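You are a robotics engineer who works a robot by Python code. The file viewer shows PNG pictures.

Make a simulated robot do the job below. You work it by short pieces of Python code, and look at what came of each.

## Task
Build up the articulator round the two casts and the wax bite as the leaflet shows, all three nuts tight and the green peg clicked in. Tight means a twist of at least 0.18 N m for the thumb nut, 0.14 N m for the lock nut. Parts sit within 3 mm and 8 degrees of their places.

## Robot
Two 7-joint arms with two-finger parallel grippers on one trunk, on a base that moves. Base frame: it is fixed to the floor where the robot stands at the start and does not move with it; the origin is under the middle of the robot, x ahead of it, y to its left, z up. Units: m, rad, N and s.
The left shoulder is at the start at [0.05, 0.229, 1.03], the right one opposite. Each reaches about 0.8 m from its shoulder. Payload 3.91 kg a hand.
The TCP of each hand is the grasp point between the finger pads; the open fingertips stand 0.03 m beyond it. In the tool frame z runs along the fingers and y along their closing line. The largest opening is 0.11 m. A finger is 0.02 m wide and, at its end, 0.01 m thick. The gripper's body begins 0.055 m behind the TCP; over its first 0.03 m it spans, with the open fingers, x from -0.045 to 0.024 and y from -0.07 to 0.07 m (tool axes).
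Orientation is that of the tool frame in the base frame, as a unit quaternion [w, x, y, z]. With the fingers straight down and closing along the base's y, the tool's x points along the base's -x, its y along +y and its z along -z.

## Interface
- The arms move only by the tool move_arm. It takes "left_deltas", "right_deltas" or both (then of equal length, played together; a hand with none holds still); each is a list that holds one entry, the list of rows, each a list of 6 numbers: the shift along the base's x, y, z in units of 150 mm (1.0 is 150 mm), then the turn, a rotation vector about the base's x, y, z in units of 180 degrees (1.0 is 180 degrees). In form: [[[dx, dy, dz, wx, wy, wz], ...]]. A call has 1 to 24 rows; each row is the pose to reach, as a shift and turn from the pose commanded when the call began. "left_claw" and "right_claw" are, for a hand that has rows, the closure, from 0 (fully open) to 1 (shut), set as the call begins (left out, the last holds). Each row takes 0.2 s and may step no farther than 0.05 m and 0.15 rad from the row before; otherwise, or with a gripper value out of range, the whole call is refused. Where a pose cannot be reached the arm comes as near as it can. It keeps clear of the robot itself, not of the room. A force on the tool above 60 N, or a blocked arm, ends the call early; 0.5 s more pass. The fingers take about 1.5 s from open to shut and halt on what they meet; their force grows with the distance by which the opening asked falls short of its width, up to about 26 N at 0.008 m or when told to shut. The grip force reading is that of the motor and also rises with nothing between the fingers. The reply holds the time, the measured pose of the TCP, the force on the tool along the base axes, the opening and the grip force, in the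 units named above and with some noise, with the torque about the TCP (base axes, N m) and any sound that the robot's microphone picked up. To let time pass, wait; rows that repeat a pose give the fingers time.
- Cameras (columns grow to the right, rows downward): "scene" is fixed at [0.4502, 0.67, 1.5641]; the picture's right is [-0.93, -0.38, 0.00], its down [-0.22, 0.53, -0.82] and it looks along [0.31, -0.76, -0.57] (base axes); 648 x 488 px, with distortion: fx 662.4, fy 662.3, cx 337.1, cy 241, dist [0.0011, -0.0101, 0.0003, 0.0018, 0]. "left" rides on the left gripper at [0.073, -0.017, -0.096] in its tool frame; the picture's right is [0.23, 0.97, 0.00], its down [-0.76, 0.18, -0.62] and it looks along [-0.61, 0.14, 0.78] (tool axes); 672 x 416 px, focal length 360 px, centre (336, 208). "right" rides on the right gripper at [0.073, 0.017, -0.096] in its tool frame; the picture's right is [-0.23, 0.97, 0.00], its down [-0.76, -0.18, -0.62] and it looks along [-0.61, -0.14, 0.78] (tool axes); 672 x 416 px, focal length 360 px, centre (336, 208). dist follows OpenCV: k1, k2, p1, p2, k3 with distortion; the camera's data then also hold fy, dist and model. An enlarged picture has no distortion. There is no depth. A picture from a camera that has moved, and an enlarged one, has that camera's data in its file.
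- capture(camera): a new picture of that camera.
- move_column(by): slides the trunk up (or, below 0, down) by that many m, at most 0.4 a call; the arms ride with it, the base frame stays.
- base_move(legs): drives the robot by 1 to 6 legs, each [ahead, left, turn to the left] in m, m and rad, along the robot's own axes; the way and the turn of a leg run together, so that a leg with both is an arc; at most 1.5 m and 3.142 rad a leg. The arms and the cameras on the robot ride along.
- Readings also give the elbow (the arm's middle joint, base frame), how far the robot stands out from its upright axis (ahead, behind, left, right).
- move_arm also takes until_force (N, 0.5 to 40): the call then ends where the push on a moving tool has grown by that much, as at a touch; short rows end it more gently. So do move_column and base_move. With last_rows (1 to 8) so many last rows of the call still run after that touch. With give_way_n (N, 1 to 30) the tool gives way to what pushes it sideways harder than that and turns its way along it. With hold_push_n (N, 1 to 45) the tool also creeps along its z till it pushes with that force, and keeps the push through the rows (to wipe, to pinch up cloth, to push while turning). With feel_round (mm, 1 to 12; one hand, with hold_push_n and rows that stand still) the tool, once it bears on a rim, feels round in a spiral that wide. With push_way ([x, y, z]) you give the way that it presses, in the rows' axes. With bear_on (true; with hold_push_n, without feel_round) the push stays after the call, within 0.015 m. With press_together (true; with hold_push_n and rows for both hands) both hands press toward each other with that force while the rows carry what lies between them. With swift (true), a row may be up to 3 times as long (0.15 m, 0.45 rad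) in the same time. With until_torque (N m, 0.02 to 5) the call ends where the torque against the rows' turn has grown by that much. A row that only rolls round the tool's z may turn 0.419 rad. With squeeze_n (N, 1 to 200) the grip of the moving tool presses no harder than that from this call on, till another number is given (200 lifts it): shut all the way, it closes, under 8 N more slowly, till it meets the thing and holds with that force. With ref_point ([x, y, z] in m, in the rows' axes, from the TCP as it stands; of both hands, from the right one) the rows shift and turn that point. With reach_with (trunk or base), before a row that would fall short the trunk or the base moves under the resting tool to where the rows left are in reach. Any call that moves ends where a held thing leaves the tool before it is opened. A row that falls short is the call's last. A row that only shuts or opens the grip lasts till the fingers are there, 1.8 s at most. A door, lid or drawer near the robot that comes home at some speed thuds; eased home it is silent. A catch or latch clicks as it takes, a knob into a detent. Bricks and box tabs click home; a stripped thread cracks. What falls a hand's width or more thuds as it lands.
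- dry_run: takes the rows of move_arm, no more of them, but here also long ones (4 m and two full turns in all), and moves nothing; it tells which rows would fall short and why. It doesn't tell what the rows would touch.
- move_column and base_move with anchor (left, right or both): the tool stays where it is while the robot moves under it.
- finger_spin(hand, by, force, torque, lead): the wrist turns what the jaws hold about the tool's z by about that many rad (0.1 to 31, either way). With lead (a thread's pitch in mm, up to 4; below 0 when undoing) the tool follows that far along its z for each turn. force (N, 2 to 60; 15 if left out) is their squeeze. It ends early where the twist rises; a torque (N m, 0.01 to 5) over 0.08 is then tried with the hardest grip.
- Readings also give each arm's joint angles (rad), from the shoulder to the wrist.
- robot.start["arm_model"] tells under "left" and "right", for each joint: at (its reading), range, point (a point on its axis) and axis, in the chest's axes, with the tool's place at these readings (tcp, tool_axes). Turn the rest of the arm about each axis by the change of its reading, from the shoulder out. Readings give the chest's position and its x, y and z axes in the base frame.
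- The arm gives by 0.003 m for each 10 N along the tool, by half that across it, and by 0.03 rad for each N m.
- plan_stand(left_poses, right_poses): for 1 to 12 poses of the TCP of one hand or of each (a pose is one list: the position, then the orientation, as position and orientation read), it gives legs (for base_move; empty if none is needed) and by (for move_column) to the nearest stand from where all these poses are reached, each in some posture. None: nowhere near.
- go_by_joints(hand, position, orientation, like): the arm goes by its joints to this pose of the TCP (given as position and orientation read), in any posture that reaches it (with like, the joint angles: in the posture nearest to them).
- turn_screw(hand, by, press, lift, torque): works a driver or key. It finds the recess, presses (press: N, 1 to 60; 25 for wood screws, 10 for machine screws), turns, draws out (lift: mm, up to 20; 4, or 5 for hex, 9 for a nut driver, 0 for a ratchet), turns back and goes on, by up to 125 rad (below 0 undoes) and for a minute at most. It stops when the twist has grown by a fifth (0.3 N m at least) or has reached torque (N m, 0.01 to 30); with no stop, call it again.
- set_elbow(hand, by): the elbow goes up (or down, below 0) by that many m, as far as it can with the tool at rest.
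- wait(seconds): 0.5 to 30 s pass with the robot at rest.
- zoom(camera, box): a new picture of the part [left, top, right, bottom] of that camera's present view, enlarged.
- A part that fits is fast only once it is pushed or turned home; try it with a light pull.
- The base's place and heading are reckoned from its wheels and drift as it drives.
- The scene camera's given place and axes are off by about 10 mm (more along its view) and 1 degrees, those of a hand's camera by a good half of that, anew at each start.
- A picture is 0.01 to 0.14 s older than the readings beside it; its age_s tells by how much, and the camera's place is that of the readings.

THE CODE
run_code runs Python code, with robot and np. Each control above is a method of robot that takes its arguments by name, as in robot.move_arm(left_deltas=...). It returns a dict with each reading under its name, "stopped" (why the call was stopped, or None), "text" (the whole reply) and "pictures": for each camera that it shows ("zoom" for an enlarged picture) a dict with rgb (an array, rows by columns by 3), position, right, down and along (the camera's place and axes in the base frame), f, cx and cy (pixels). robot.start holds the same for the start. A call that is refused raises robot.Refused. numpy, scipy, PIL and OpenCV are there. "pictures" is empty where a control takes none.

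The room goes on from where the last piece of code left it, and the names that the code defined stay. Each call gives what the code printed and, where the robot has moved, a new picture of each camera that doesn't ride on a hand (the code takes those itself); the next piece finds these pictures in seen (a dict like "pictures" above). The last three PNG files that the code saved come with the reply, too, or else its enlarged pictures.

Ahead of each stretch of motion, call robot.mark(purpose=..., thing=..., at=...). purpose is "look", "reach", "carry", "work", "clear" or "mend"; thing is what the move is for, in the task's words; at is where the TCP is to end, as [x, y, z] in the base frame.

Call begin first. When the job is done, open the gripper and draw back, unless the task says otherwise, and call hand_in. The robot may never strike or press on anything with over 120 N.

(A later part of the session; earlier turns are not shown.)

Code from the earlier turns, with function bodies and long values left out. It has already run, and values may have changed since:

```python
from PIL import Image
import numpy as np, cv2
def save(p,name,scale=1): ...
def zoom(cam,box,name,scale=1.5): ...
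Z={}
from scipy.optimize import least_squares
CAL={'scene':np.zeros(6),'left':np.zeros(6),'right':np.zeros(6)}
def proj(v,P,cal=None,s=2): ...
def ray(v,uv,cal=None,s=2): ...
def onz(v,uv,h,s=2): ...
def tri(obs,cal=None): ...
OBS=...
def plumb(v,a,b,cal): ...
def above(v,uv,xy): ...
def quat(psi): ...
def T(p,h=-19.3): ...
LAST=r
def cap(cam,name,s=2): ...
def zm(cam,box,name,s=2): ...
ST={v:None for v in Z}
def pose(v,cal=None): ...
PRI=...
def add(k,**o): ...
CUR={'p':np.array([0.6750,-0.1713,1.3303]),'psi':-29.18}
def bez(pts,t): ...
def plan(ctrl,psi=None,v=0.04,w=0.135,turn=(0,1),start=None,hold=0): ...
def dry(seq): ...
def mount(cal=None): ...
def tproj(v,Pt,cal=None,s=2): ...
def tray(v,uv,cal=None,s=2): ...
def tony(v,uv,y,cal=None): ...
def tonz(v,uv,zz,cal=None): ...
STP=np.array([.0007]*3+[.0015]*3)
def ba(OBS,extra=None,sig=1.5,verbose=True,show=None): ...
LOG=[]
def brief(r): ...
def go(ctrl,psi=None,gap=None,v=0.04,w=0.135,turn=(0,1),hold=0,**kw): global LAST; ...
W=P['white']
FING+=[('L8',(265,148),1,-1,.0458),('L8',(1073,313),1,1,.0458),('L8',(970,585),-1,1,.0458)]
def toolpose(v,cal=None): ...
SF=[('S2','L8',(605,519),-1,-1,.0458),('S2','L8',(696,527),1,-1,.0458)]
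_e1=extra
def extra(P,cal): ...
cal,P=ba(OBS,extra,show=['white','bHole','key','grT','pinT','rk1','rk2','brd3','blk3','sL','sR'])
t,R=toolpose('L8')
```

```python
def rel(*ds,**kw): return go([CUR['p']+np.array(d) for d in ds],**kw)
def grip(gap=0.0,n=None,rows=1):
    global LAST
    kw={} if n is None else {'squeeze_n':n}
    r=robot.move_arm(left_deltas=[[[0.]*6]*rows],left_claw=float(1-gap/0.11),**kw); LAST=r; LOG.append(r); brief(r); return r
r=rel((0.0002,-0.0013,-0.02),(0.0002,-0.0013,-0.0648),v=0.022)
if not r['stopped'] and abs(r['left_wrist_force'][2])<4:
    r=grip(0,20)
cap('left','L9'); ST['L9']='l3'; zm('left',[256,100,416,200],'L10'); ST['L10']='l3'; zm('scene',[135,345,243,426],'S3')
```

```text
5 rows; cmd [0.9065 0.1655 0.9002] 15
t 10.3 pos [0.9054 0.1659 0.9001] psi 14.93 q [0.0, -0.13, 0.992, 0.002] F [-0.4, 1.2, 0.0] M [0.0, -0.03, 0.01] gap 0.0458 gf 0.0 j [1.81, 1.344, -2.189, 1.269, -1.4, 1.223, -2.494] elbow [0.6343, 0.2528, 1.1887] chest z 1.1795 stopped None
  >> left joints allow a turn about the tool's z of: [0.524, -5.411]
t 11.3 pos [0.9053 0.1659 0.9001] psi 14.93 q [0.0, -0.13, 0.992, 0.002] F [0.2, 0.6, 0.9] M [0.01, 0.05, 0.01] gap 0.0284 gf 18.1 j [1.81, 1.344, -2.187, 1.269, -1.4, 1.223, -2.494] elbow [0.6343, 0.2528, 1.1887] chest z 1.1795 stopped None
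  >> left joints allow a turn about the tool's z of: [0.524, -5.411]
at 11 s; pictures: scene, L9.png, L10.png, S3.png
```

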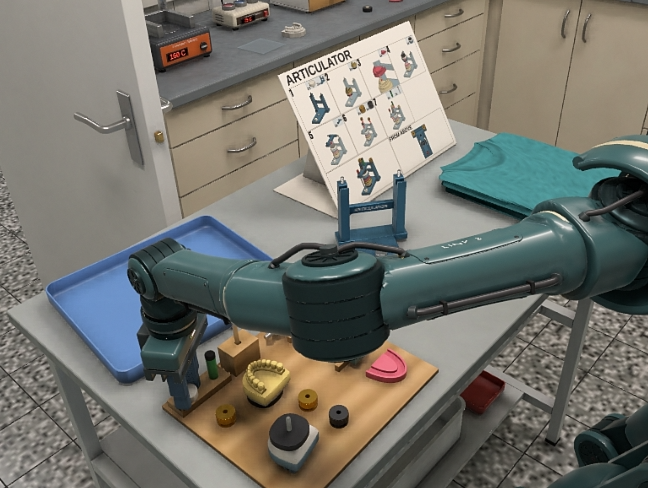

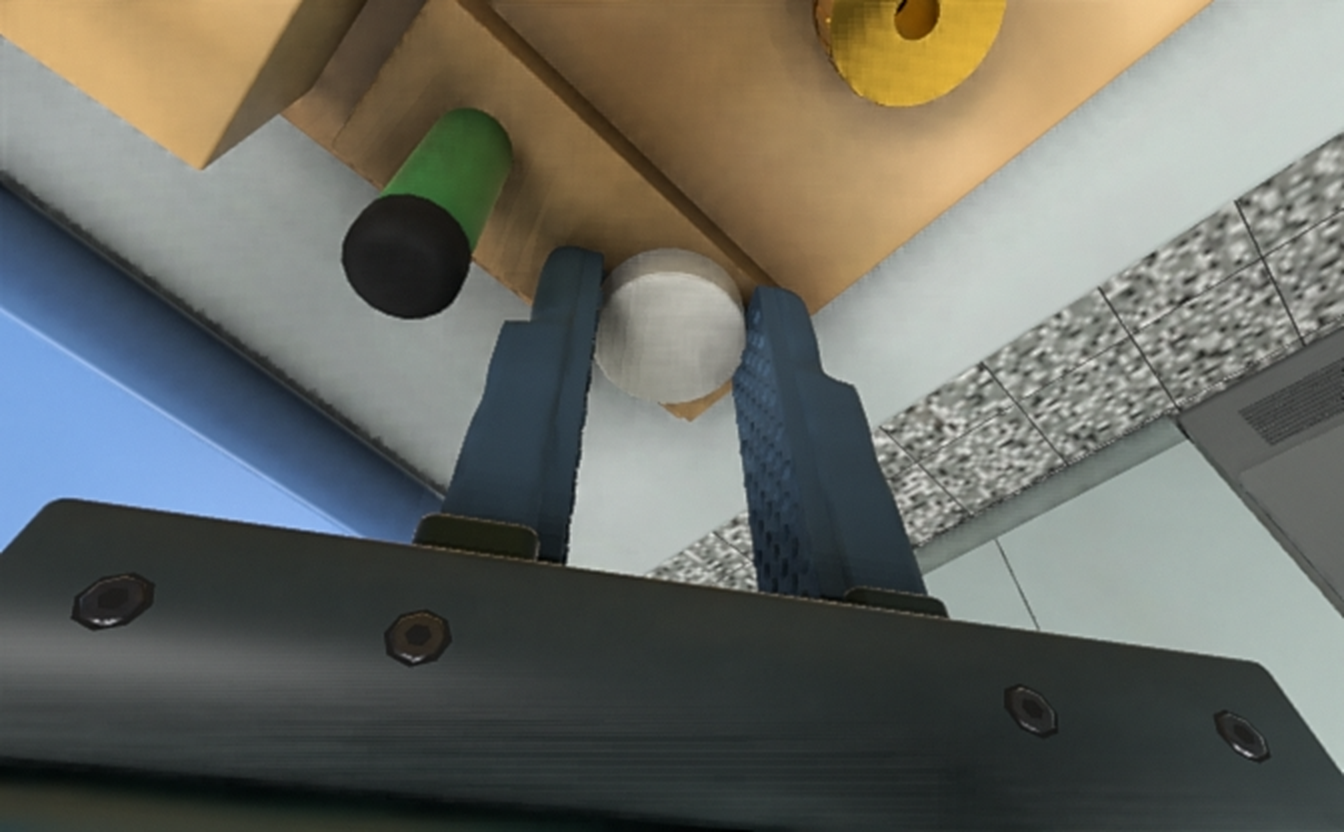

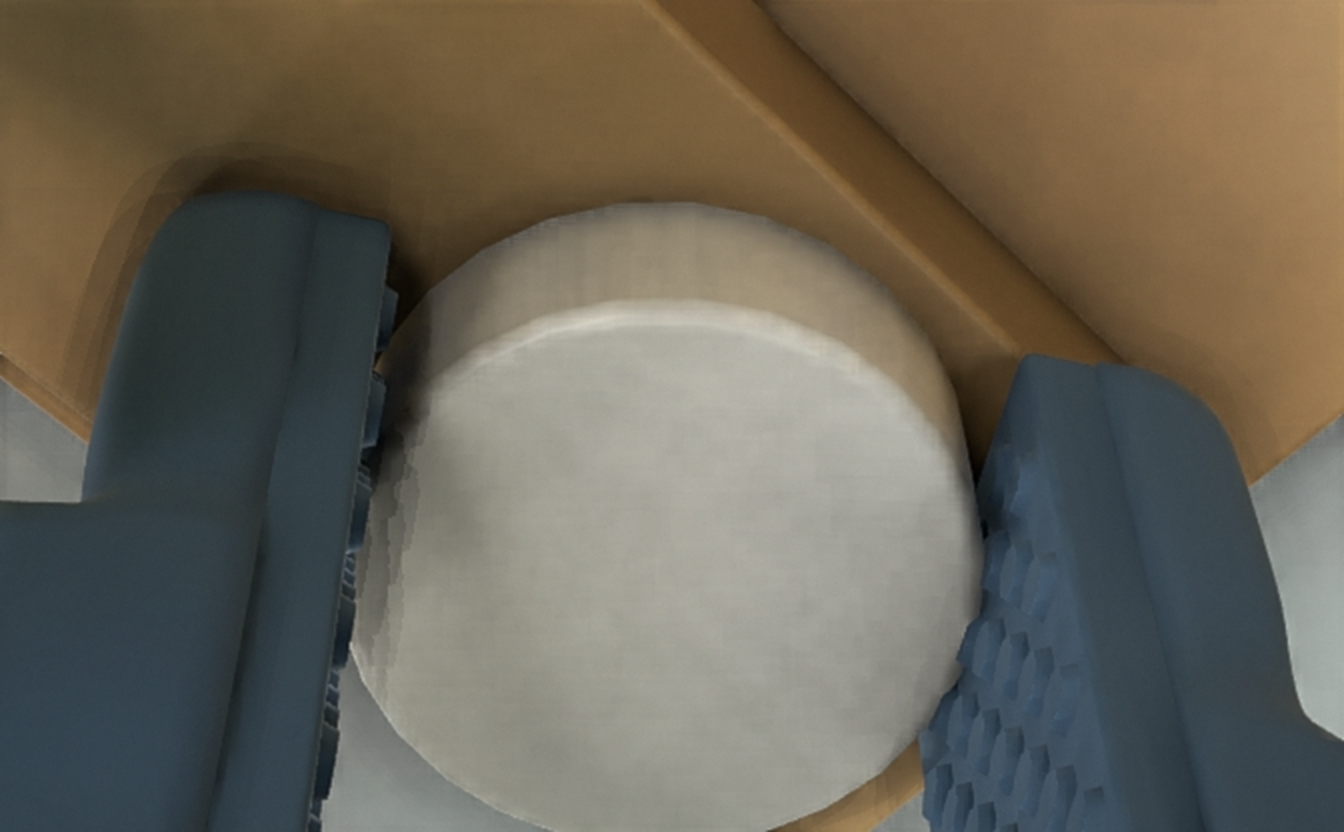

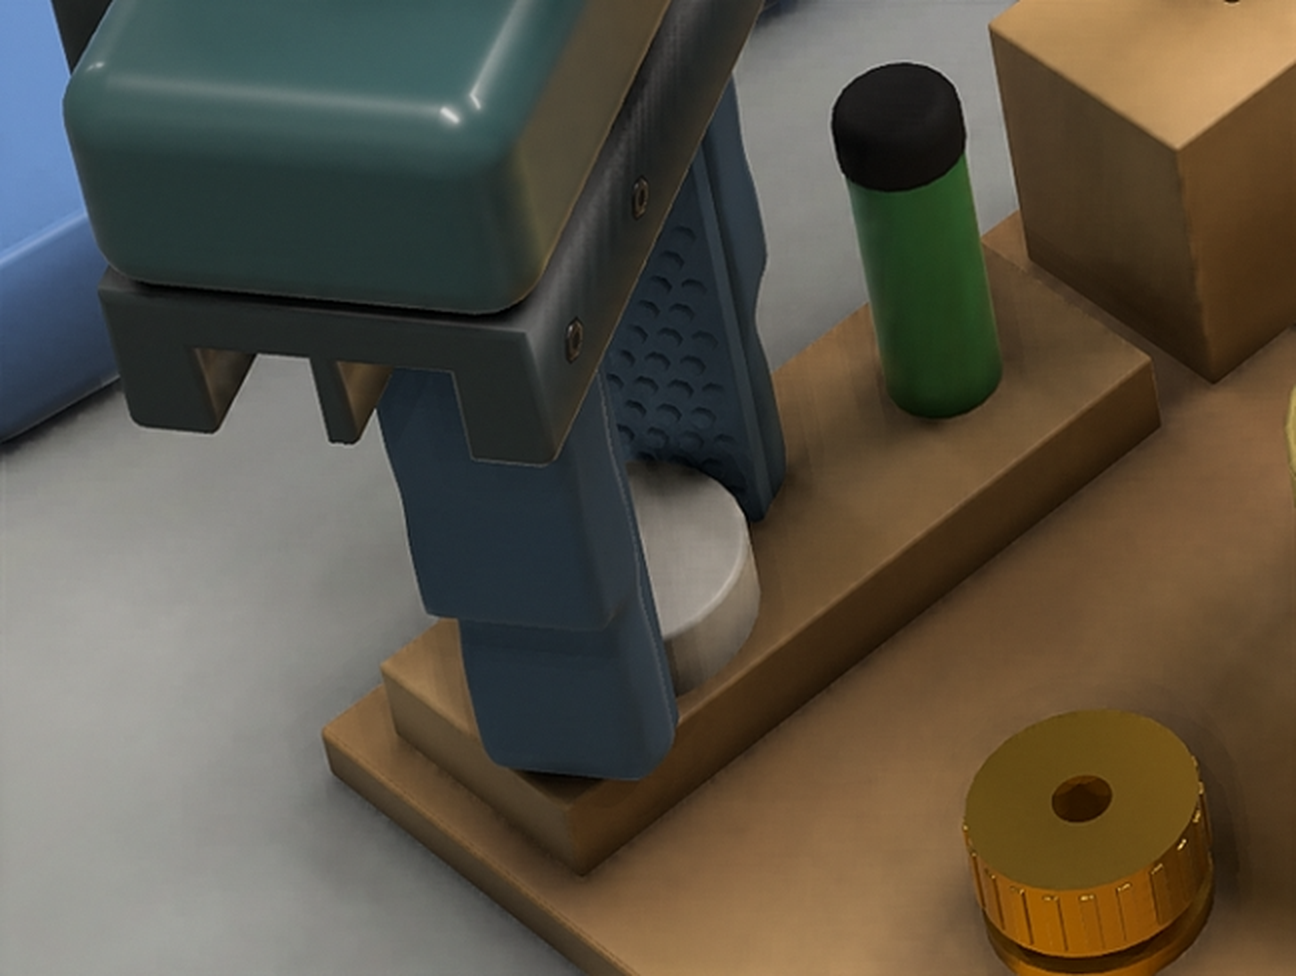

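```python
def curve(p0,way,rad):
    W=[np.asarray(p0,float)]+[np.asarray(w,float) for w in way]; out=[W[0]]
    rad=rad if hasattr(rad,'__len__') else [rad]*len(W)
    for i in range(1,len(W)-1):
        a,b,c=W[i-1],W[i],W[i+1]; la,lc=np.linalg.norm(b-a),np.linalg.norm(c-b)
        ri=rad[i-1]; r1,r2=(ri if hasattr(ri,'__len__') else (ri,ri))
        r1=min(r1,np.linalg.norm(b-out[-1])); r2=min(r2,lc*(0.55 if i<len(W)-2 else 1))
        s,e=b+(a-b)/la*r1,b+(c-b)/lc*r2
        out+=list(np.linspace(out[-1],s,60))[1:]+[bez([s,b,e],t) for t in np.linspace(0,1,60)[1:]]
    out+=list(np.linspace(out[-1],W[-1],60))[1:]
    return np.array(out)
def plan(way,psi=None,v=0.04,w=0.135,turn=(0,1),start=None,hold=0,rad=0.06):
    s=start or CUR; p0=s['p']; psi=s['psi'] if psi is None else psi
    Pp=curve(p0,way,rad)
    L=np.r_[0,np.cumsum(np.linalg.norm(np.diff(Pp,axis=0),axis=1))]; u=L/max(L[-1],1e-9) if L[-1]>1e-6 else np.linspace(0,1,len(L))
    a=np.clip((u-turn[0])/(turn[1]-turn[0]),0,1)*np.radians(psi-s['psi'])
    c=np.r_[0,np.cumsum(np.maximum(np.diff(L)/v,np.abs(np.diff(a))/w)+1e-9)]
    n=int(np.ceil(c[-1]-1e-6))+(1 if c[-1]>1.5 else 0); n=max(n,2)
    wts=np.ones(n)
    if n>=4: wts[0]=.4; wts[1]=.8; wts[-1]=.3; wts[-2]=.7
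    while c[-1]*wts.max()/wts.sum()>1.05: wts=np.insert(wts,len(wts)//2,1.0)
    cc=np.cumsum(wts)/wts.sum()*c[-1]
    rows=[[float((np.interp(x,c,Pp[:,i])-p0[i])/0.15) for i in range(3)]+[0.,0.,float(np.interp(x,c,a)/np.pi)] for x in cc]
    return rows+[rows[-1]]*hold,{'p':Pp[-1].copy(),'psi':psi}
def go(way,psi=None,gap=None,v=0.04,w=0.135,turn=(0,1),hold=0,rad=0.06,**kw):
    global LAST
    rows,end=plan(way,psi,v,w,turn,hold=hold,rad=rad)
    assert len(rows)<=24,len(rows)
    if gap is not None: kw['left_claw']=float(np.clip(1-gap/0.11,0,1))
    r=robot.move_arm(left_deltas=[rows],**kw); LAST=r; LOG.append(r)
    CUR.update(end)
    if r['stopped'] or any(k in kw for k in('hold_push_n','give_way_n')): CUR['p']=np.array(r['left_position'])
    print(len(rows),'rows; cmd',end['p'],end['psi']); brief(r); return r
OBST={'pin':(0.8797,0.0723,.008,.9905),'green':(0.8925,0.1202,.008,.914),'block':(0.878,0.072,.031,.897),'lower':(0.8135,0.115,.036,.908),'upper':(0.733,0.193,.04,.93),
 'postL':(0.8585,-0.280,.016,.9885),'postR':(0.773,-0.339,.016,.9885),'arm':(0.719,0.005,.012,.895),'wax':(0.665,0.005,.033,.867)}
def boxpts(x,y,z,n=(5,5,3)):
    return np.array(np.meshgrid(np.linspace(*x,n[0]),np.linspace(*y,n[1]),np.linspace(*z,n[2]))).reshape(3,-1).T
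def clear(way,psi=None,gap=0.05,held=None,skip=(),**kw):
    rows,end=plan(way,psi,**kw); R=np.array([[0]*6]+rows); R=np.concatenate([np.linspace(a,b,5) for a,b in zip(R[:-1],R[1:])])
    parts={'fing':np.r_[boxpts((-.011,.011),(gap/2,gap/2+.011),(.01,.03),(3,2,3)),boxpts((-.011,.011),(-gap/2-.011,-gap/2),(.01,.03),(3,2,3)),boxpts((-.011,.011),(gap/2,gap/2+.018),(-.055,.01),(3,2,5)),boxpts((-.011,.011),(-gap/2-.018,-gap/2),(-.055,.01),(3,2,5))],
     'body':np.r_[boxpts((-.024,.024),(-.07,.07),(-.085,-.055),(5,15,2)),boxpts((-.048,-.024),(-.03,.03),(-.12,-.06),(3,7,3))],'cam':boxpts((.05,.095),(-.04,.006),(-.12,-.085))}
    if held is not None: parts['held']=boxpts((-held[0],held[0]),(-held[0],held[0]),(0.02,held[1]),(5,5,3))
    out={}
    for row in R:
        p=CUR['p']+row[:3]*.15; a=np.radians(CUR['psi'])+row[5]*np.pi; M=np.array([[-np.cos(a),-np.sin(a),0],[-np.sin(a),np.cos(a),0],[0,0,-1]])
        for n,pt in parts.items():
            Q=p+pt@M.T
            for k,(x,y,r,top) in OBST.items():
                if k in skip: continue
                dh=np.hypot(Q[:,0]-x,Q[:,1]-y)-r; dz=Q[:,2]-top
                d=np.where((dh>0)&(dz>0),np.hypot(dh,dz),np.maximum(dh,dz)).min()
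                if d<out.get((n,k),0.03): out[(n,k)]=round(float(d),4)
    print(len(rows),'rows; near:',out); return min(out.values(),default=0.03)
H=P['bHole']; c=CUR['p']
way=[(c[0],c[1],1.055),(H[0]+.01,H[1]+.03,1.055),(H[0],H[1],0.947)]
kw=dict(rad=[(0.075,0.05),(0.16,0.08)],turn=(0.25,0.9),v=0.043)
m=clear(way,-9,gap=0.03,held=(0.015,0.045),**kw)
```

```text
15 rows; near: {('fing', 'green'): 0.008, ('body', 'pin'): 0.0212, ('held', 'green'): 0.0192, ('held', 'pin'): 0.0195}
at 11 s; pictures: none, as the robot has not moved
```

```python
robot.mark(purpose='carry',thing='white incisal table',at=[H[0],H[1],0.897])
r=go(way,-9,**kw)
cap('left','L11'); ST['L11']='l4'; zm('left',[256,60,456,220],'L12'); ST['L12']='l4'; zm('scene',[335,218,443,299],'S4')
```

```text
15 rows; cmd [ 0.7401 -0.1997  0.947 ] -9
t 14.7 pos [ 0.7414 -0.1997  0.9472] psi -8.95 q [-0.003, 0.078, 0.997, 0.001] F [-0.4, -0.4, 0.4] M [0.03, 0.01, 0.02] gap 0.0284 gf 17.5 j [1.785, 0.731, -1.981, 1.827, -1.475, 1.278, -1.74] elbow [0.72, 0.0852, 1.2242] chest z 1.1793 stopped None
  >> left joints allow a turn about the tool's z of: [1.222, -4.887]
at 15 s; pictures: scene, L11.png, L12.png, S4.png
```

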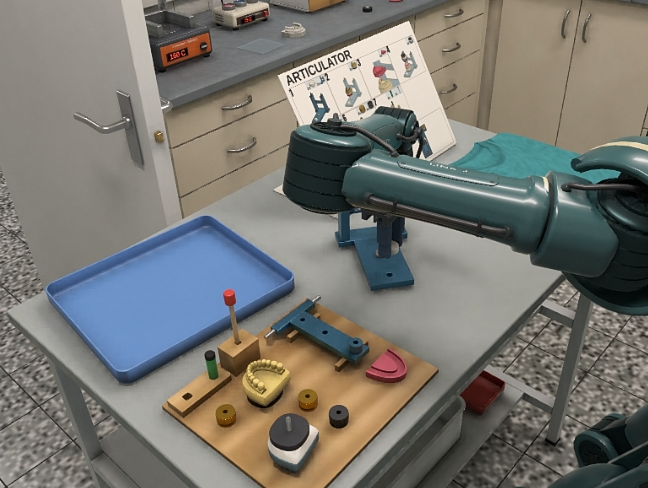

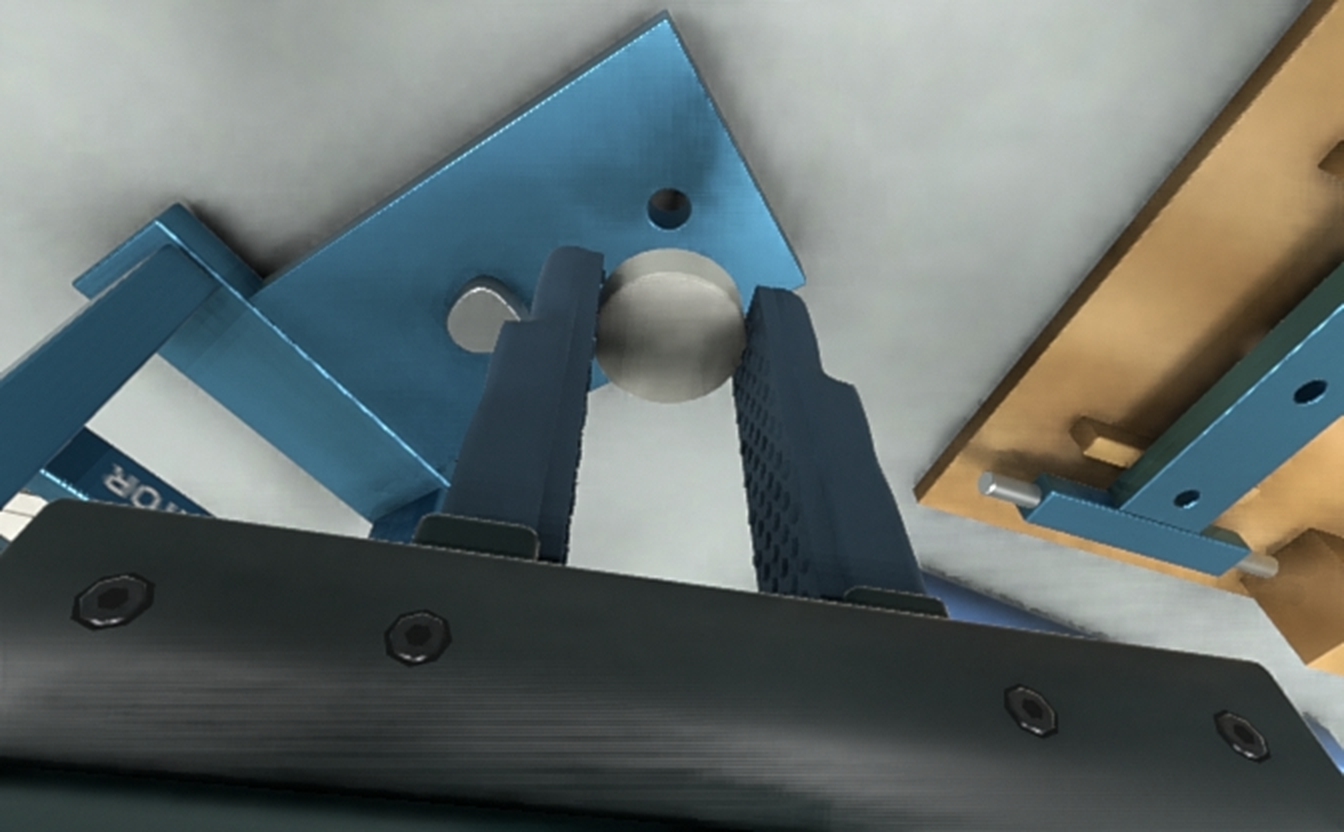

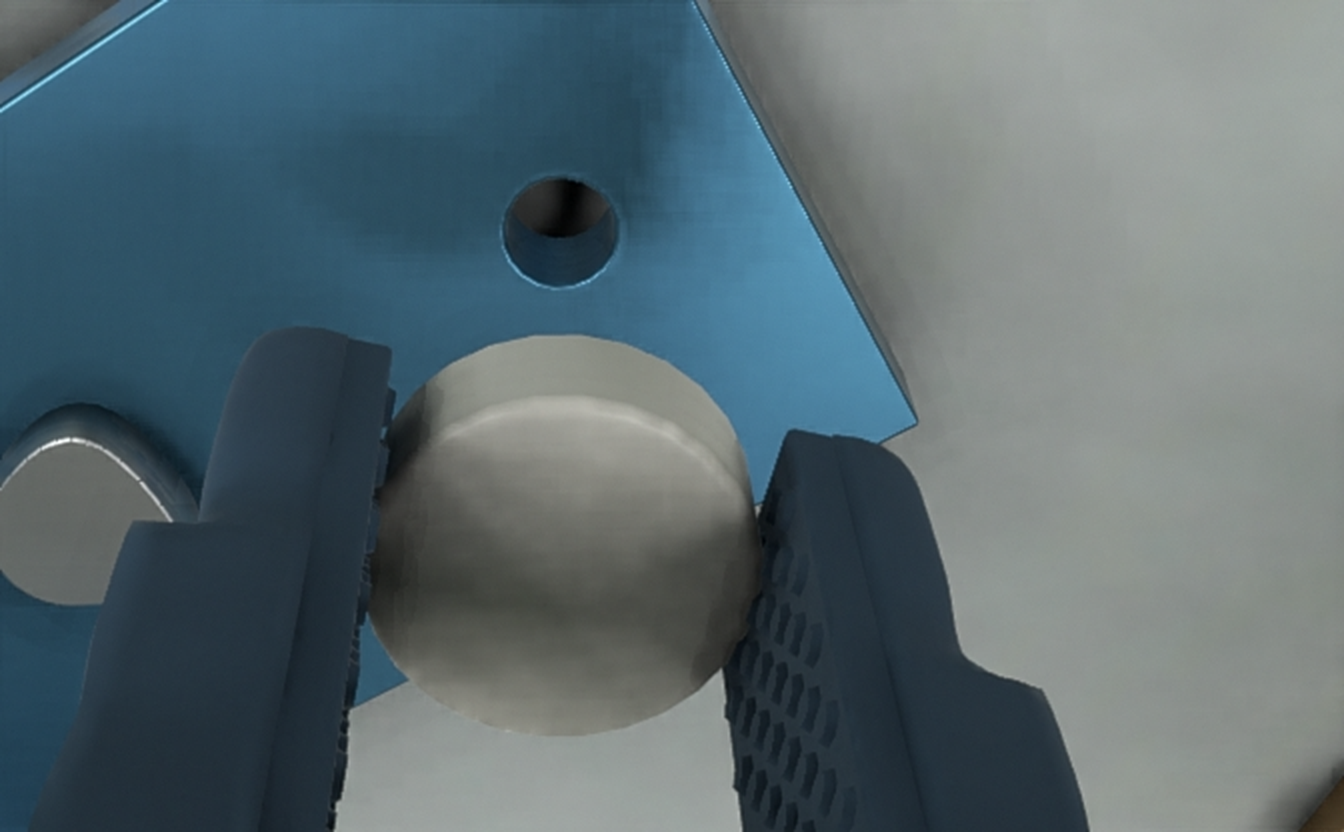

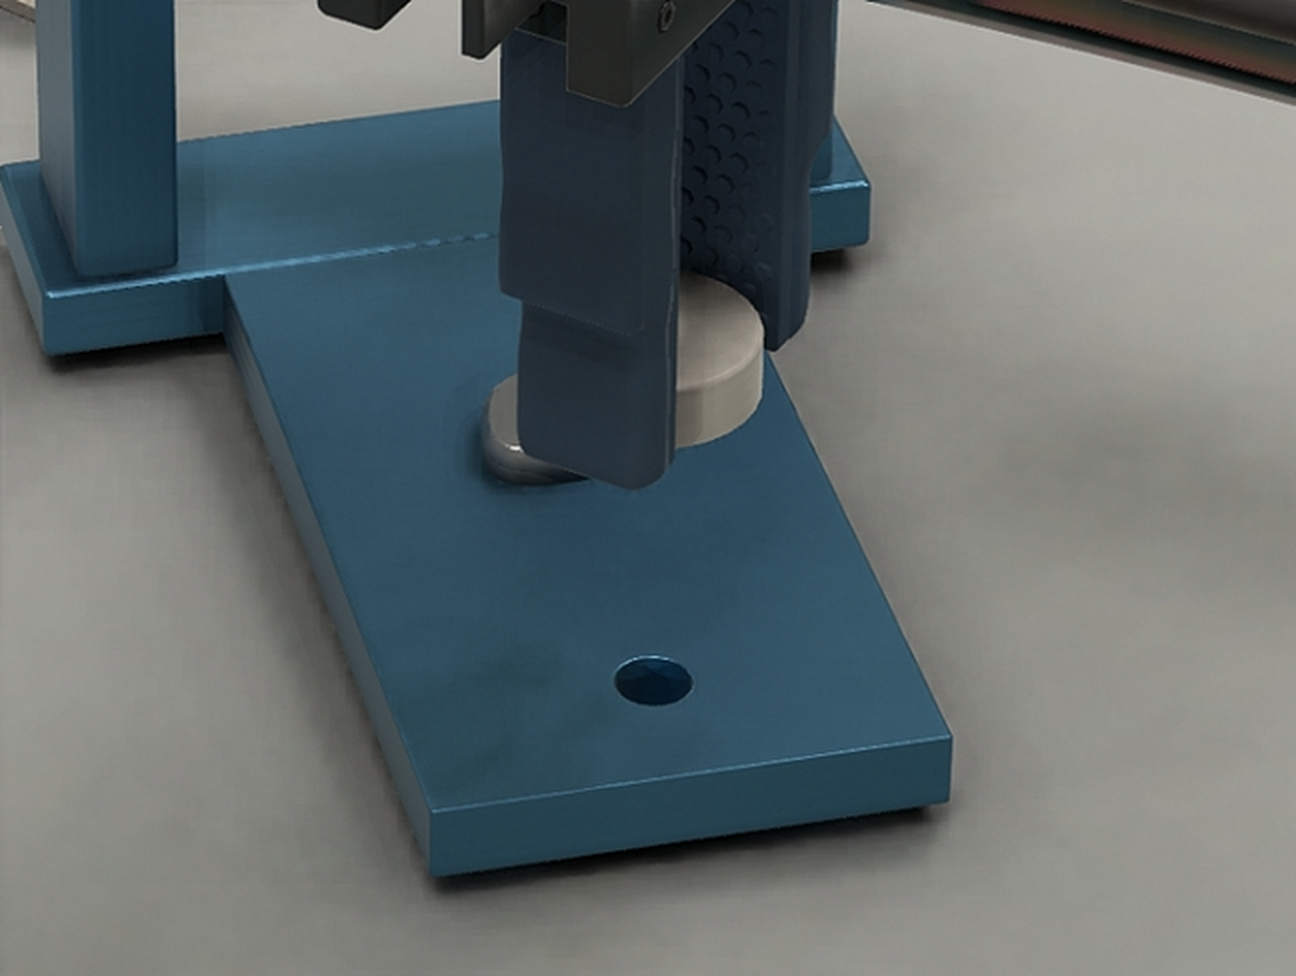

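```python
add('bFR',L11=(667,18)); add('bFL',L12=(918,424)); add('bCR',L11=(157,222)); add('bJR',L11=(249,299)); add('aH1',L11=(1186,499)); add('aH2',L11=(1310,391)); add('brd2',L11=(917,501)); add('bHole',L12=(561,232))
add('blk3',L9=(203,170)); add('brd3',L9=(690,421)); add('n2',L9=(917,15))
FING+=[('L12',(392,346),1,-1,.0284),('L12',(792,429),1,1,.0284)]
SF+=[('S4','L12',(773,351),1,-1,.0284)]
cal,P=ba(OBS,extra,show=['white','bHole','bFR','bFL','bCR','bJR','aH1','aH2','key','n2','brd2','brd3','blk3','sL','sR']); CAL.update(cal)
t,R=toolpose('L12'); print(t,R)
def fitdisc(v,top,bot,r0,z0,h0,fixr=True):
    def f(x):
        rr=[np.hypot(*(tonz(v,uv,x[2])[:2]-x[:2]))-x[3] for uv in top]+[np.hypot(*(tonz(v,uv,x[2]+x[4])[:2]-x[:2]))-x[3] for uv in bot]
        return np.r_[np.array(rr)/0.0001,(x[3]-r0)/0.0002,(x[2]-z0)/0.001,(x[4]-h0)/0.002]
    s=least_squares(f,[0,0,z0,r0,h0],x_scale=0.001); print('fit',s.x,s.fun.round(1)); return s.x
d=fitdisc('L12',[(557,736),(407,682),(725,660),(480,721),(640,723),(560,394)],[(560,334),(430,381),(690,381),(742,466)],0.015,0.0215,0.0105)
D=t+R@np.array([d[0],d[1],d[2]+d[4]]); print('disc bottom',D,'to hole',P['bHole']-D)
```

```text
cost 51.81985107495851
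scene [ 0.0039 -0.0067  0.01    0.0006 -0.0285  0.0105]
left [-0.0003  0.0005 -0.0003 -0.0039  0.0027  0.0105]
right [ 0.0018 -0.0013  0.0103  0.0055 -0.0033  0.0005]
drift [ 0.0013 -0.0013  0.     -0.      0.      0.0091]
fing [ 0.      0.0006 -0.0001 -0.      0.      0.    ]
l0 [-0.0001 -0.0001  0.0002 -0.0006 -0.0004  0.0002]
l1 [ 0.0002  0.0001  0.0006  0.     -0.0007 -0.0014]
l2 [-0.0007  0.0002  0.0004  0.0005  0.001   0.0008]
l3 [ 0.0002 -0.0003 -0.0009 -0.0005  0.0002 -0.0009]
l4 [ 0.0002  0.     -0.0002  0.0005 -0.0002  0.0003]
r0 [ 0.0001  0.     -0.0002 -0.      0.0003 -0.0001]
fing [-0.  1. -0.  2.  1. -1.  0.  3. -0.  0. -2. -1.  1. -9. -0.  1. -3. -1.]
sd left [0.0003 0.0004 0.0006 0.0018 0.0017 0.0011]
white [0.9057 0.1668 0.8796] [('a', (3, 1)), ('L5', (1, 0)), ('L7', (-1, 2))]
bHole [ 0.7397 -0.1991  0.8664] [('g', (0, 0)), ('R1', (0, 0)), ('L3', (1, 0)), ('L12', (0, 0))]
bFR [ 0.6963 -0.2023  0.8664] [('g', (-1, -1)), ('R1', (-1, -1)), ('L3', (0, -1)), ('L11', (0, 1))]
bFL [ 0.7584 -0.1598  0.8662] [('g', (0, -1)), ('R1', (1, 1)), ('L3', (1, 1)), ('L12', (0, -2))]
bCR [ 0.7511 -0.331   0.8664] [('g', (-2, -1)), ('R1', (1, -1)), ('L3', (-1, -1)), ('L11', (0, 0))]
bJR [ 0.7728 -0.3138  0.8664] [('g', (2, 1)), ('R1', (-1, 1)), ('L3', (0, 2)), ('L11', (1, 0))]
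aH1 [ 0.8212 -0.0259  0.8802] [('e', (0, 0)), ('R2', (0, -1)), ('L5', (0, 0)), ('L11', (0, 0))]
aH2 [ 0.777  -0.0125  0.8802] [('e', (0, 0)), ('R2', (0, -1)), ('L1', (0, 1)), ('L5', (0, 0)), ('L11', (0, 1))]
key [ 0.7725 -0.2475  0.873 ] [('g', (-1, 0)), ('L3', (0, -1)), ('R1', (-1, 1))]
n2 [0.8405 0.1737 0.875 ] [('c', (0, 0)), ('L5', (-1, 0)), ('L9', (1, 0))]
brd2 [ 0.85   -0.1001  0.8577] [('e', (1, 2)), ('L5', (0, 1)), ('R2', (-2, 1)), ('L11', (1, 2))]
brd3 [0.9375 0.1866 0.8577] [('a', (-1, -1)), ('L7', (2, -1)), ('L9', (-5, -1))]
blk3 [0.9002 0.091  0.8978] [('a', (-1, -1)), ('L5', (-2, -2)), ('L6', (0, 0)), ('L9', (1, 0))]
sL [ 0.8606 -0.2833  0.99  ] [('h', (0, 1)), ('L4', (0, 0))]
sR [ 0.775  -0.3424  0.9899] [('h', (0, 0)), ('L4', (0, 0))]
[ 0.7399 -0.1991  0.9479] [[-0.9875  0.1573 -0.006 ]
 [ 0.1573  0.9875  0.0009]
 [ 0.0061 -0.     -1.    ]]
fit [-0.0019 -0.0001  0.0214  0.015   0.0093] [-0.2  1.8 -0.2 -2.   1.7  1.   1.3 -2.1  0.5 -1.7 -0.1 -0.1 -0.6]
disc bottom [ 0.7415 -0.1995  0.9172] to hole [-0.0019  0.0005 -0.0508]
at 15 s; pictures: none, as the robot has not moved
```

```python
z0=CUR['p'][2]
r=rel((-0.0019,0.0005,-0.015),(-0.0019,0.0005,-0.054),v=0.005,rad=0.005,until_force=5)
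print('sank',z0-r['left_position'][2])
cap('left','L13'); ST['L13']='l5'; zm('scene',[335,218,443,299],'S5')
```

```text
13 rows; cmd [ 0.7382 -0.1992  0.893 ] -9
t 17.5 pos [ 0.737 -0.199  0.906] psi -8.95 q [-0.002, 0.078, 0.997, 0.0] F [0.4, 0.0, 0.7] M [0.02, 0.01, -0.02] gap 0.0284 gf 17.3 j [1.719, 0.709, -2.032, 1.813, -1.541, 1.192, -1.717] elbow [0.7205, 0.0812, 1.2069] chest z 1.1789 stopped stopped in row 12 (left hand): the force on the tool changed by as much as was asked; the commanded pose now lies on the row's line, as far along as the tool got
  >> left joints allow a turn about the tool's z of: [1.222, -4.712]
  >> stopped in row 12 (left hand): the force on the tool changed by as much as was asked; the commanded pose now lies on the row's line, as far along as the tool got
sank 0.040999999999999925
at 17 s; pictures: scene, L13.png, S5.png
```

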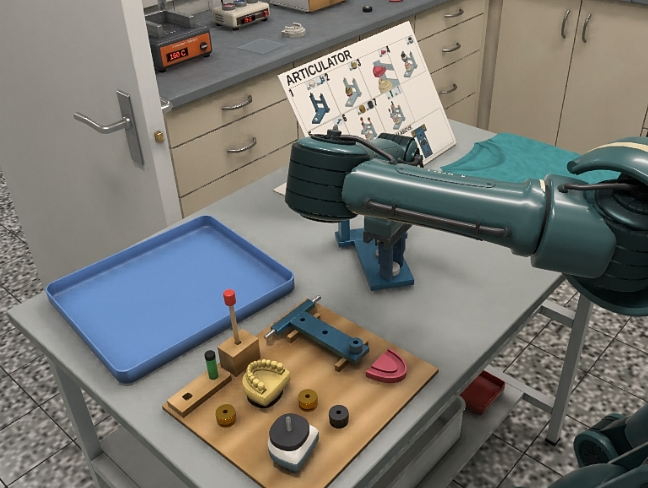

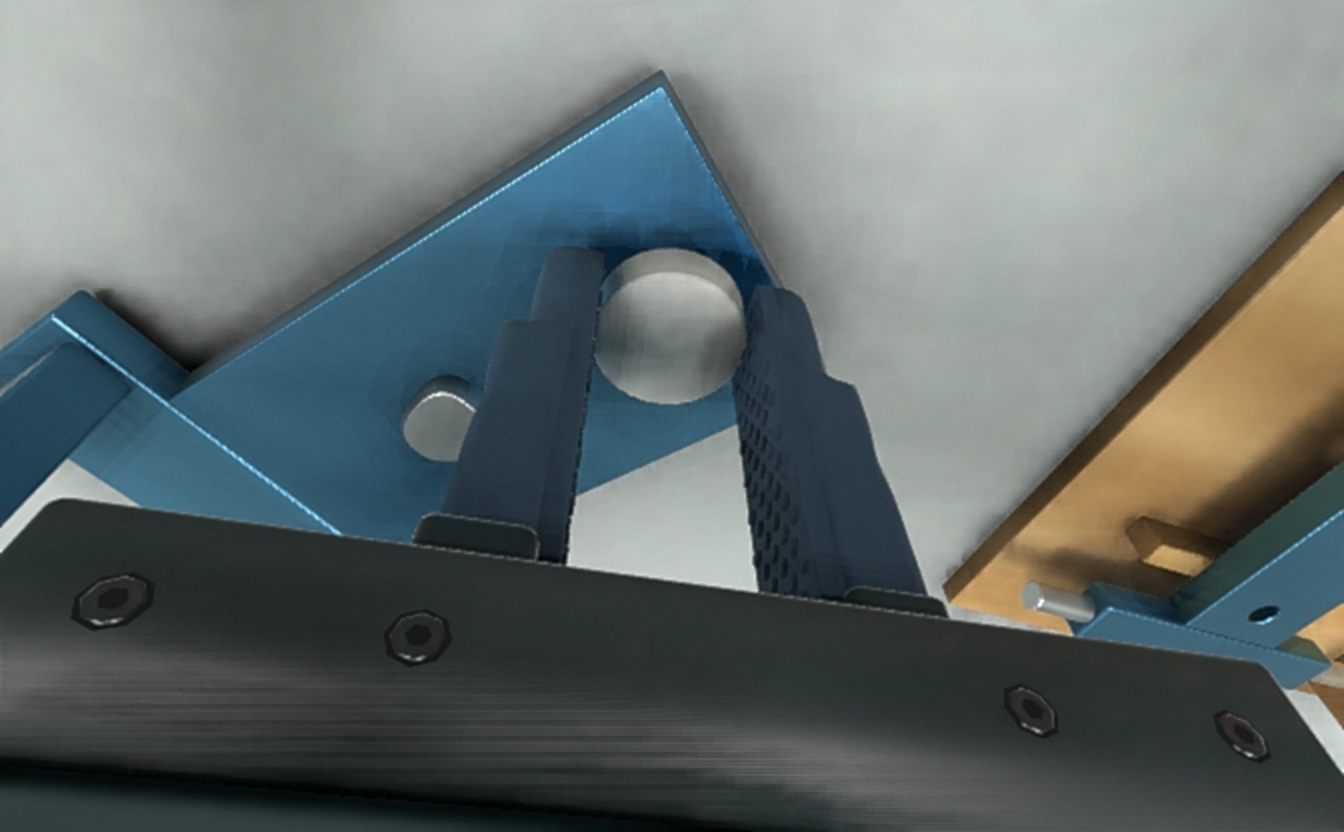

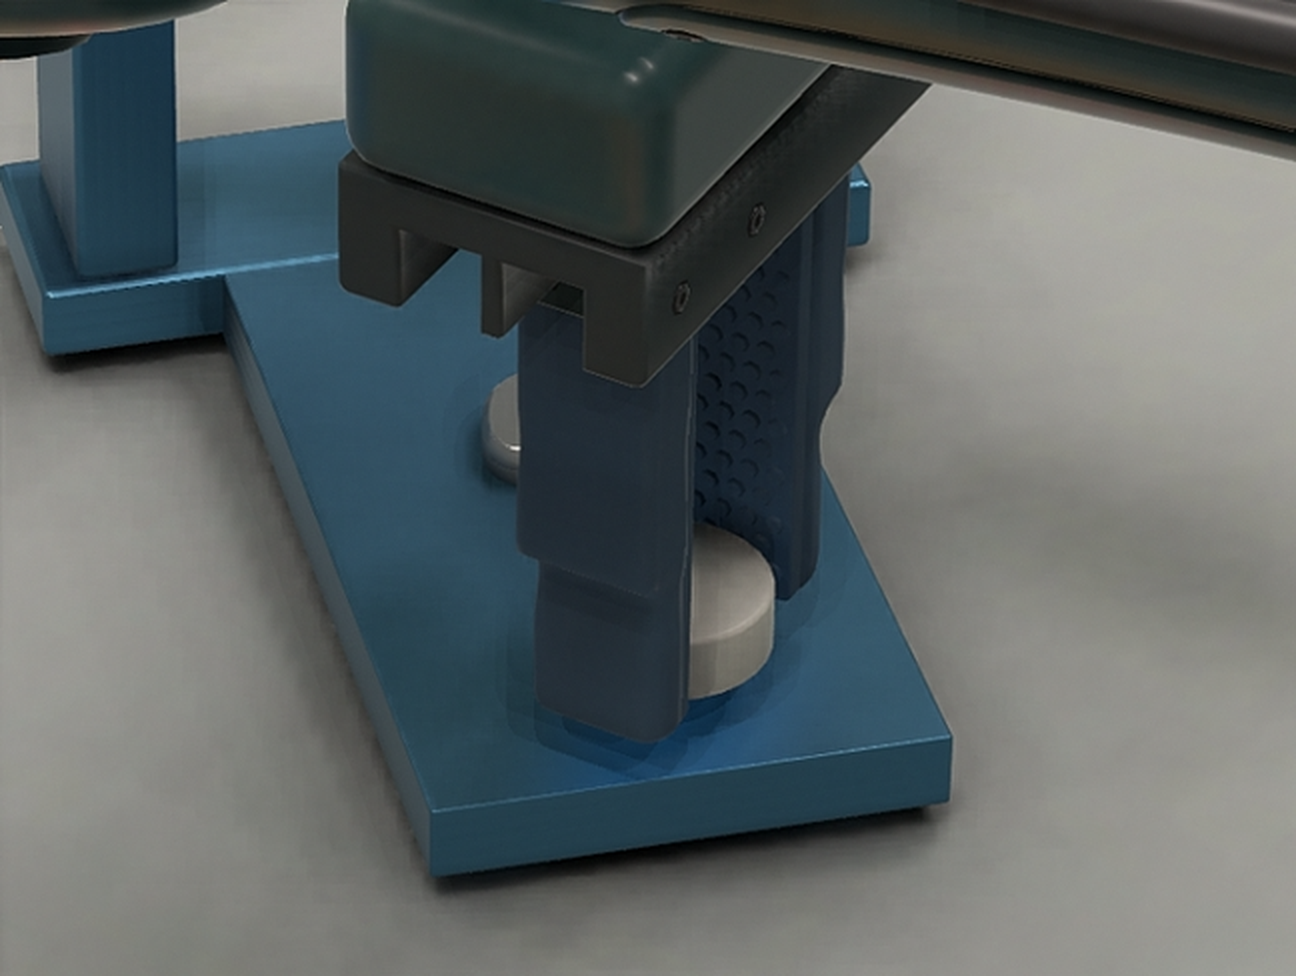

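```python
def pnp(st,obs,sf=(),prior=STP,extra_fn=None):
    def f(x):
        cal=dict(CAL); cal[st]=x; r=[x/prior]
        for v,k,uv in obs: r.append((proj(v,P[k] if isinstance(k,str) else k,cal)-uv)/(1.2 if Z[v]['f']<400 else 2))
        F=CAL['fing']
        for sv,lv,uv,sx,sy,g in sf:
            t,R=toolpose(lv,cal); r.append((proj(sv,t+R@np.array([sx*(.0097+F[0]),sy*(g/2+.0003+F[1]),.0297+F[2]]),cal)-uv)/2)
        if extra_fn: r.append(np.array(extra_fn(cal)))
        return np.concatenate(r)
    s=least_squares(f,np.zeros(6),x_scale=0.001); CAL[st]=s.x; print(st,s.x,'res',s.fun[6:].round(1))
pnp('l5',[('L13','bFR',(661,88)),('L13','bCR',(53,317)),('L13','bJR',(170,400)),('L13','aH1',(1264,614)),('L13','brd2',(945,601))],[('S5','L13',(787,600),1,-1,.0284)])
t,R=toolpose('L13'); D=t+R@np.array([d[0],d[1],d[2]+d[4]]); print(t,R[:,2],'disc bottom',D,'to hole',P['bHole']-D)
# overlay of the disc model on the scene picture
from PIL import ImageDraw
def overlay(v,curves,name,s=2):
    im=Image.fromarray(np.asarray(Z[v]['rgb']).astype(np.uint8)); im=im.resize((im.width*2,im.height*2),Image.LANCZOS); dr=ImageDraw.Draw(im)
    for cv,col in curves:
        uv=proj(v,np.atleast_2d(cv))
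        for u in uv: dr.ellipse([u[0]-1.2,u[1]-1.2,u[0]+1.2,u[1]+1.2],fill=col)
    im.save(name)
def circ(c,r,n=90): a=np.linspace(0,2*np.pi,n,endpoint=False); return np.asarray(c)+np.c_[r*np.cos(a),r*np.sin(a),0*a]
overlay('S5',[(circ(D,.015),'red'),(circ(D+[0,0,d[4]],.015),'red'),(circ(P['bHole'],.0055),'yellow')],'o.png')
print([np.linalg.norm(onz('L12',uv,P['bHole'][2])-P['bHole']) for uv in [(503,232),(619,232),(561,176),(561,288)]])
```

```text
l5 [-0.0009 -0.0001  0.0008 -0.0011 -0.0002 -0.0012] res [ 0.4 -1.1 -1.  -0.1  0.4  0.4 -2.1 -0.1  2.5  1.4  0.2  0.1]
[ 0.7363 -0.1982  0.9059] [-0.0041  0.0006 -1.    ] disc bottom [ 0.7379 -0.1986  0.8752] to hole [ 0.0017 -0.0004 -0.0088]
[np.float64(0.005692983767440236), np.float64(0.005791625160145523), np.float64(0.005666390701765489), np.float64(0.005871628503507393)]
at 17 s; pictures: o.png
```

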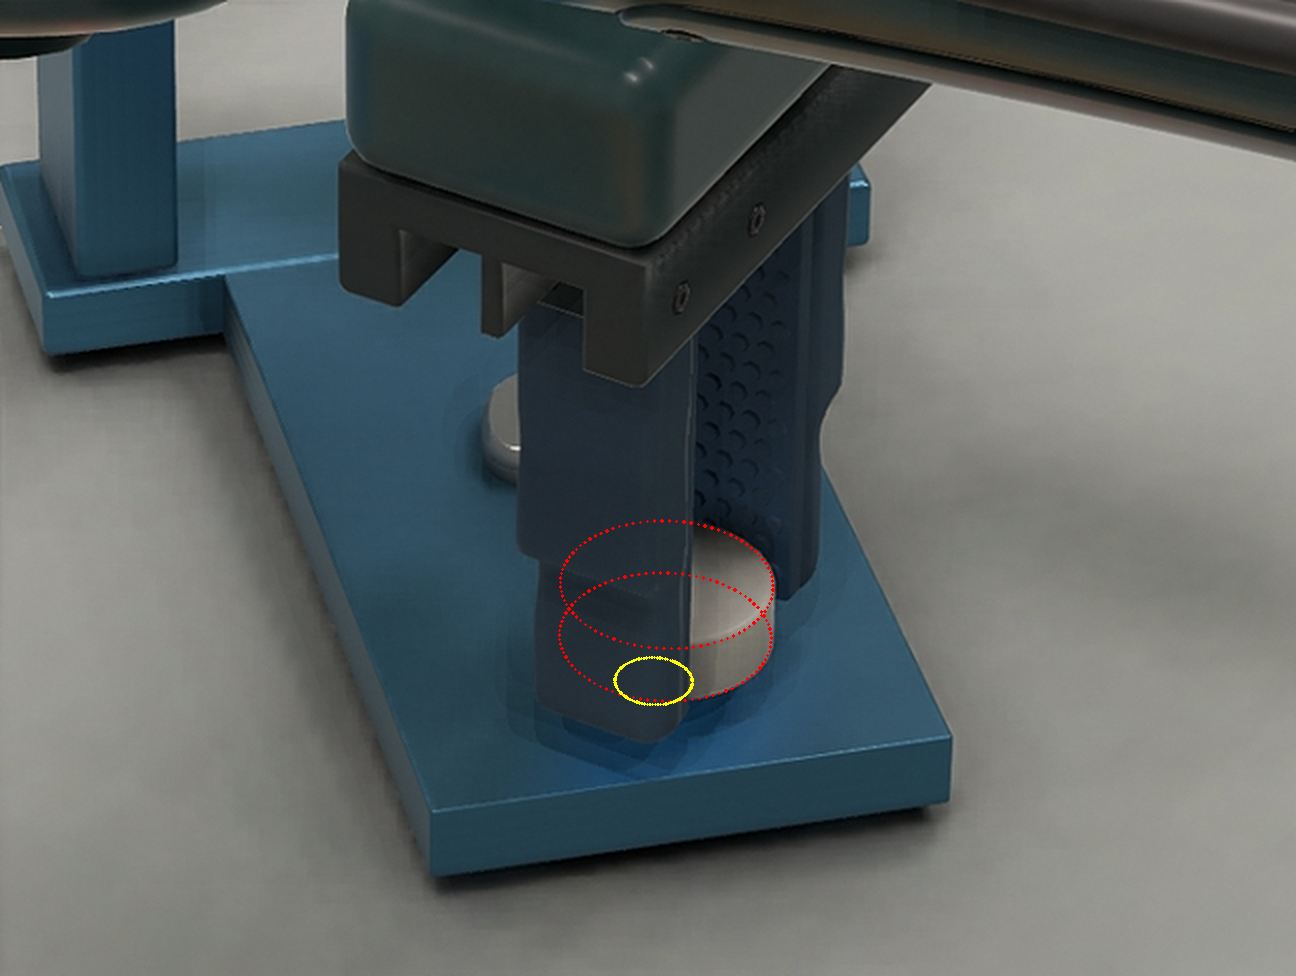

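```python
CUR['p']=np.array([0.7382,-0.1992,0.906])
r=rel((0.002,-0.0004,0.0),(0.002,-0.0004,-0.013),v=0.002,rad=0.0005,until_force=6)
cap('left','L14'); ST['L14']='l6'; zm('scene',[335,218,443,299],'S6')
```

```text
9 rows; cmd [ 0.7402 -0.1996  0.893 ] -9
t 19.8 pos [ 0.7401 -0.1977  0.8959] psi -8.95 q [0.0, 0.078, 0.997, 0.001] F [1.0, -0.4, 0.6] M [0.02, -0.02, 0.01] gap 0.0284 gf 18.0 j [1.7, 0.703, -2.037, 1.799, -1.559, 1.178, -1.719] elbow [0.723, 0.0749, 1.2015] chest z 1.1789 stopped stopped in row 9 (left hand): the force on the tool changed by as much as was asked; the commanded pose now lies on the row's line, as far along as the tool got
  >> left joints allow a turn about the tool's z of: [1.222, -4.712]
  >> stopped in row 9 (left hand): the force on the tool changed by as much as was asked; the commanded pose now lies on the row's line, as far along as the tool got
at 20 s; pictures: scene, L14.png, S6.png
```

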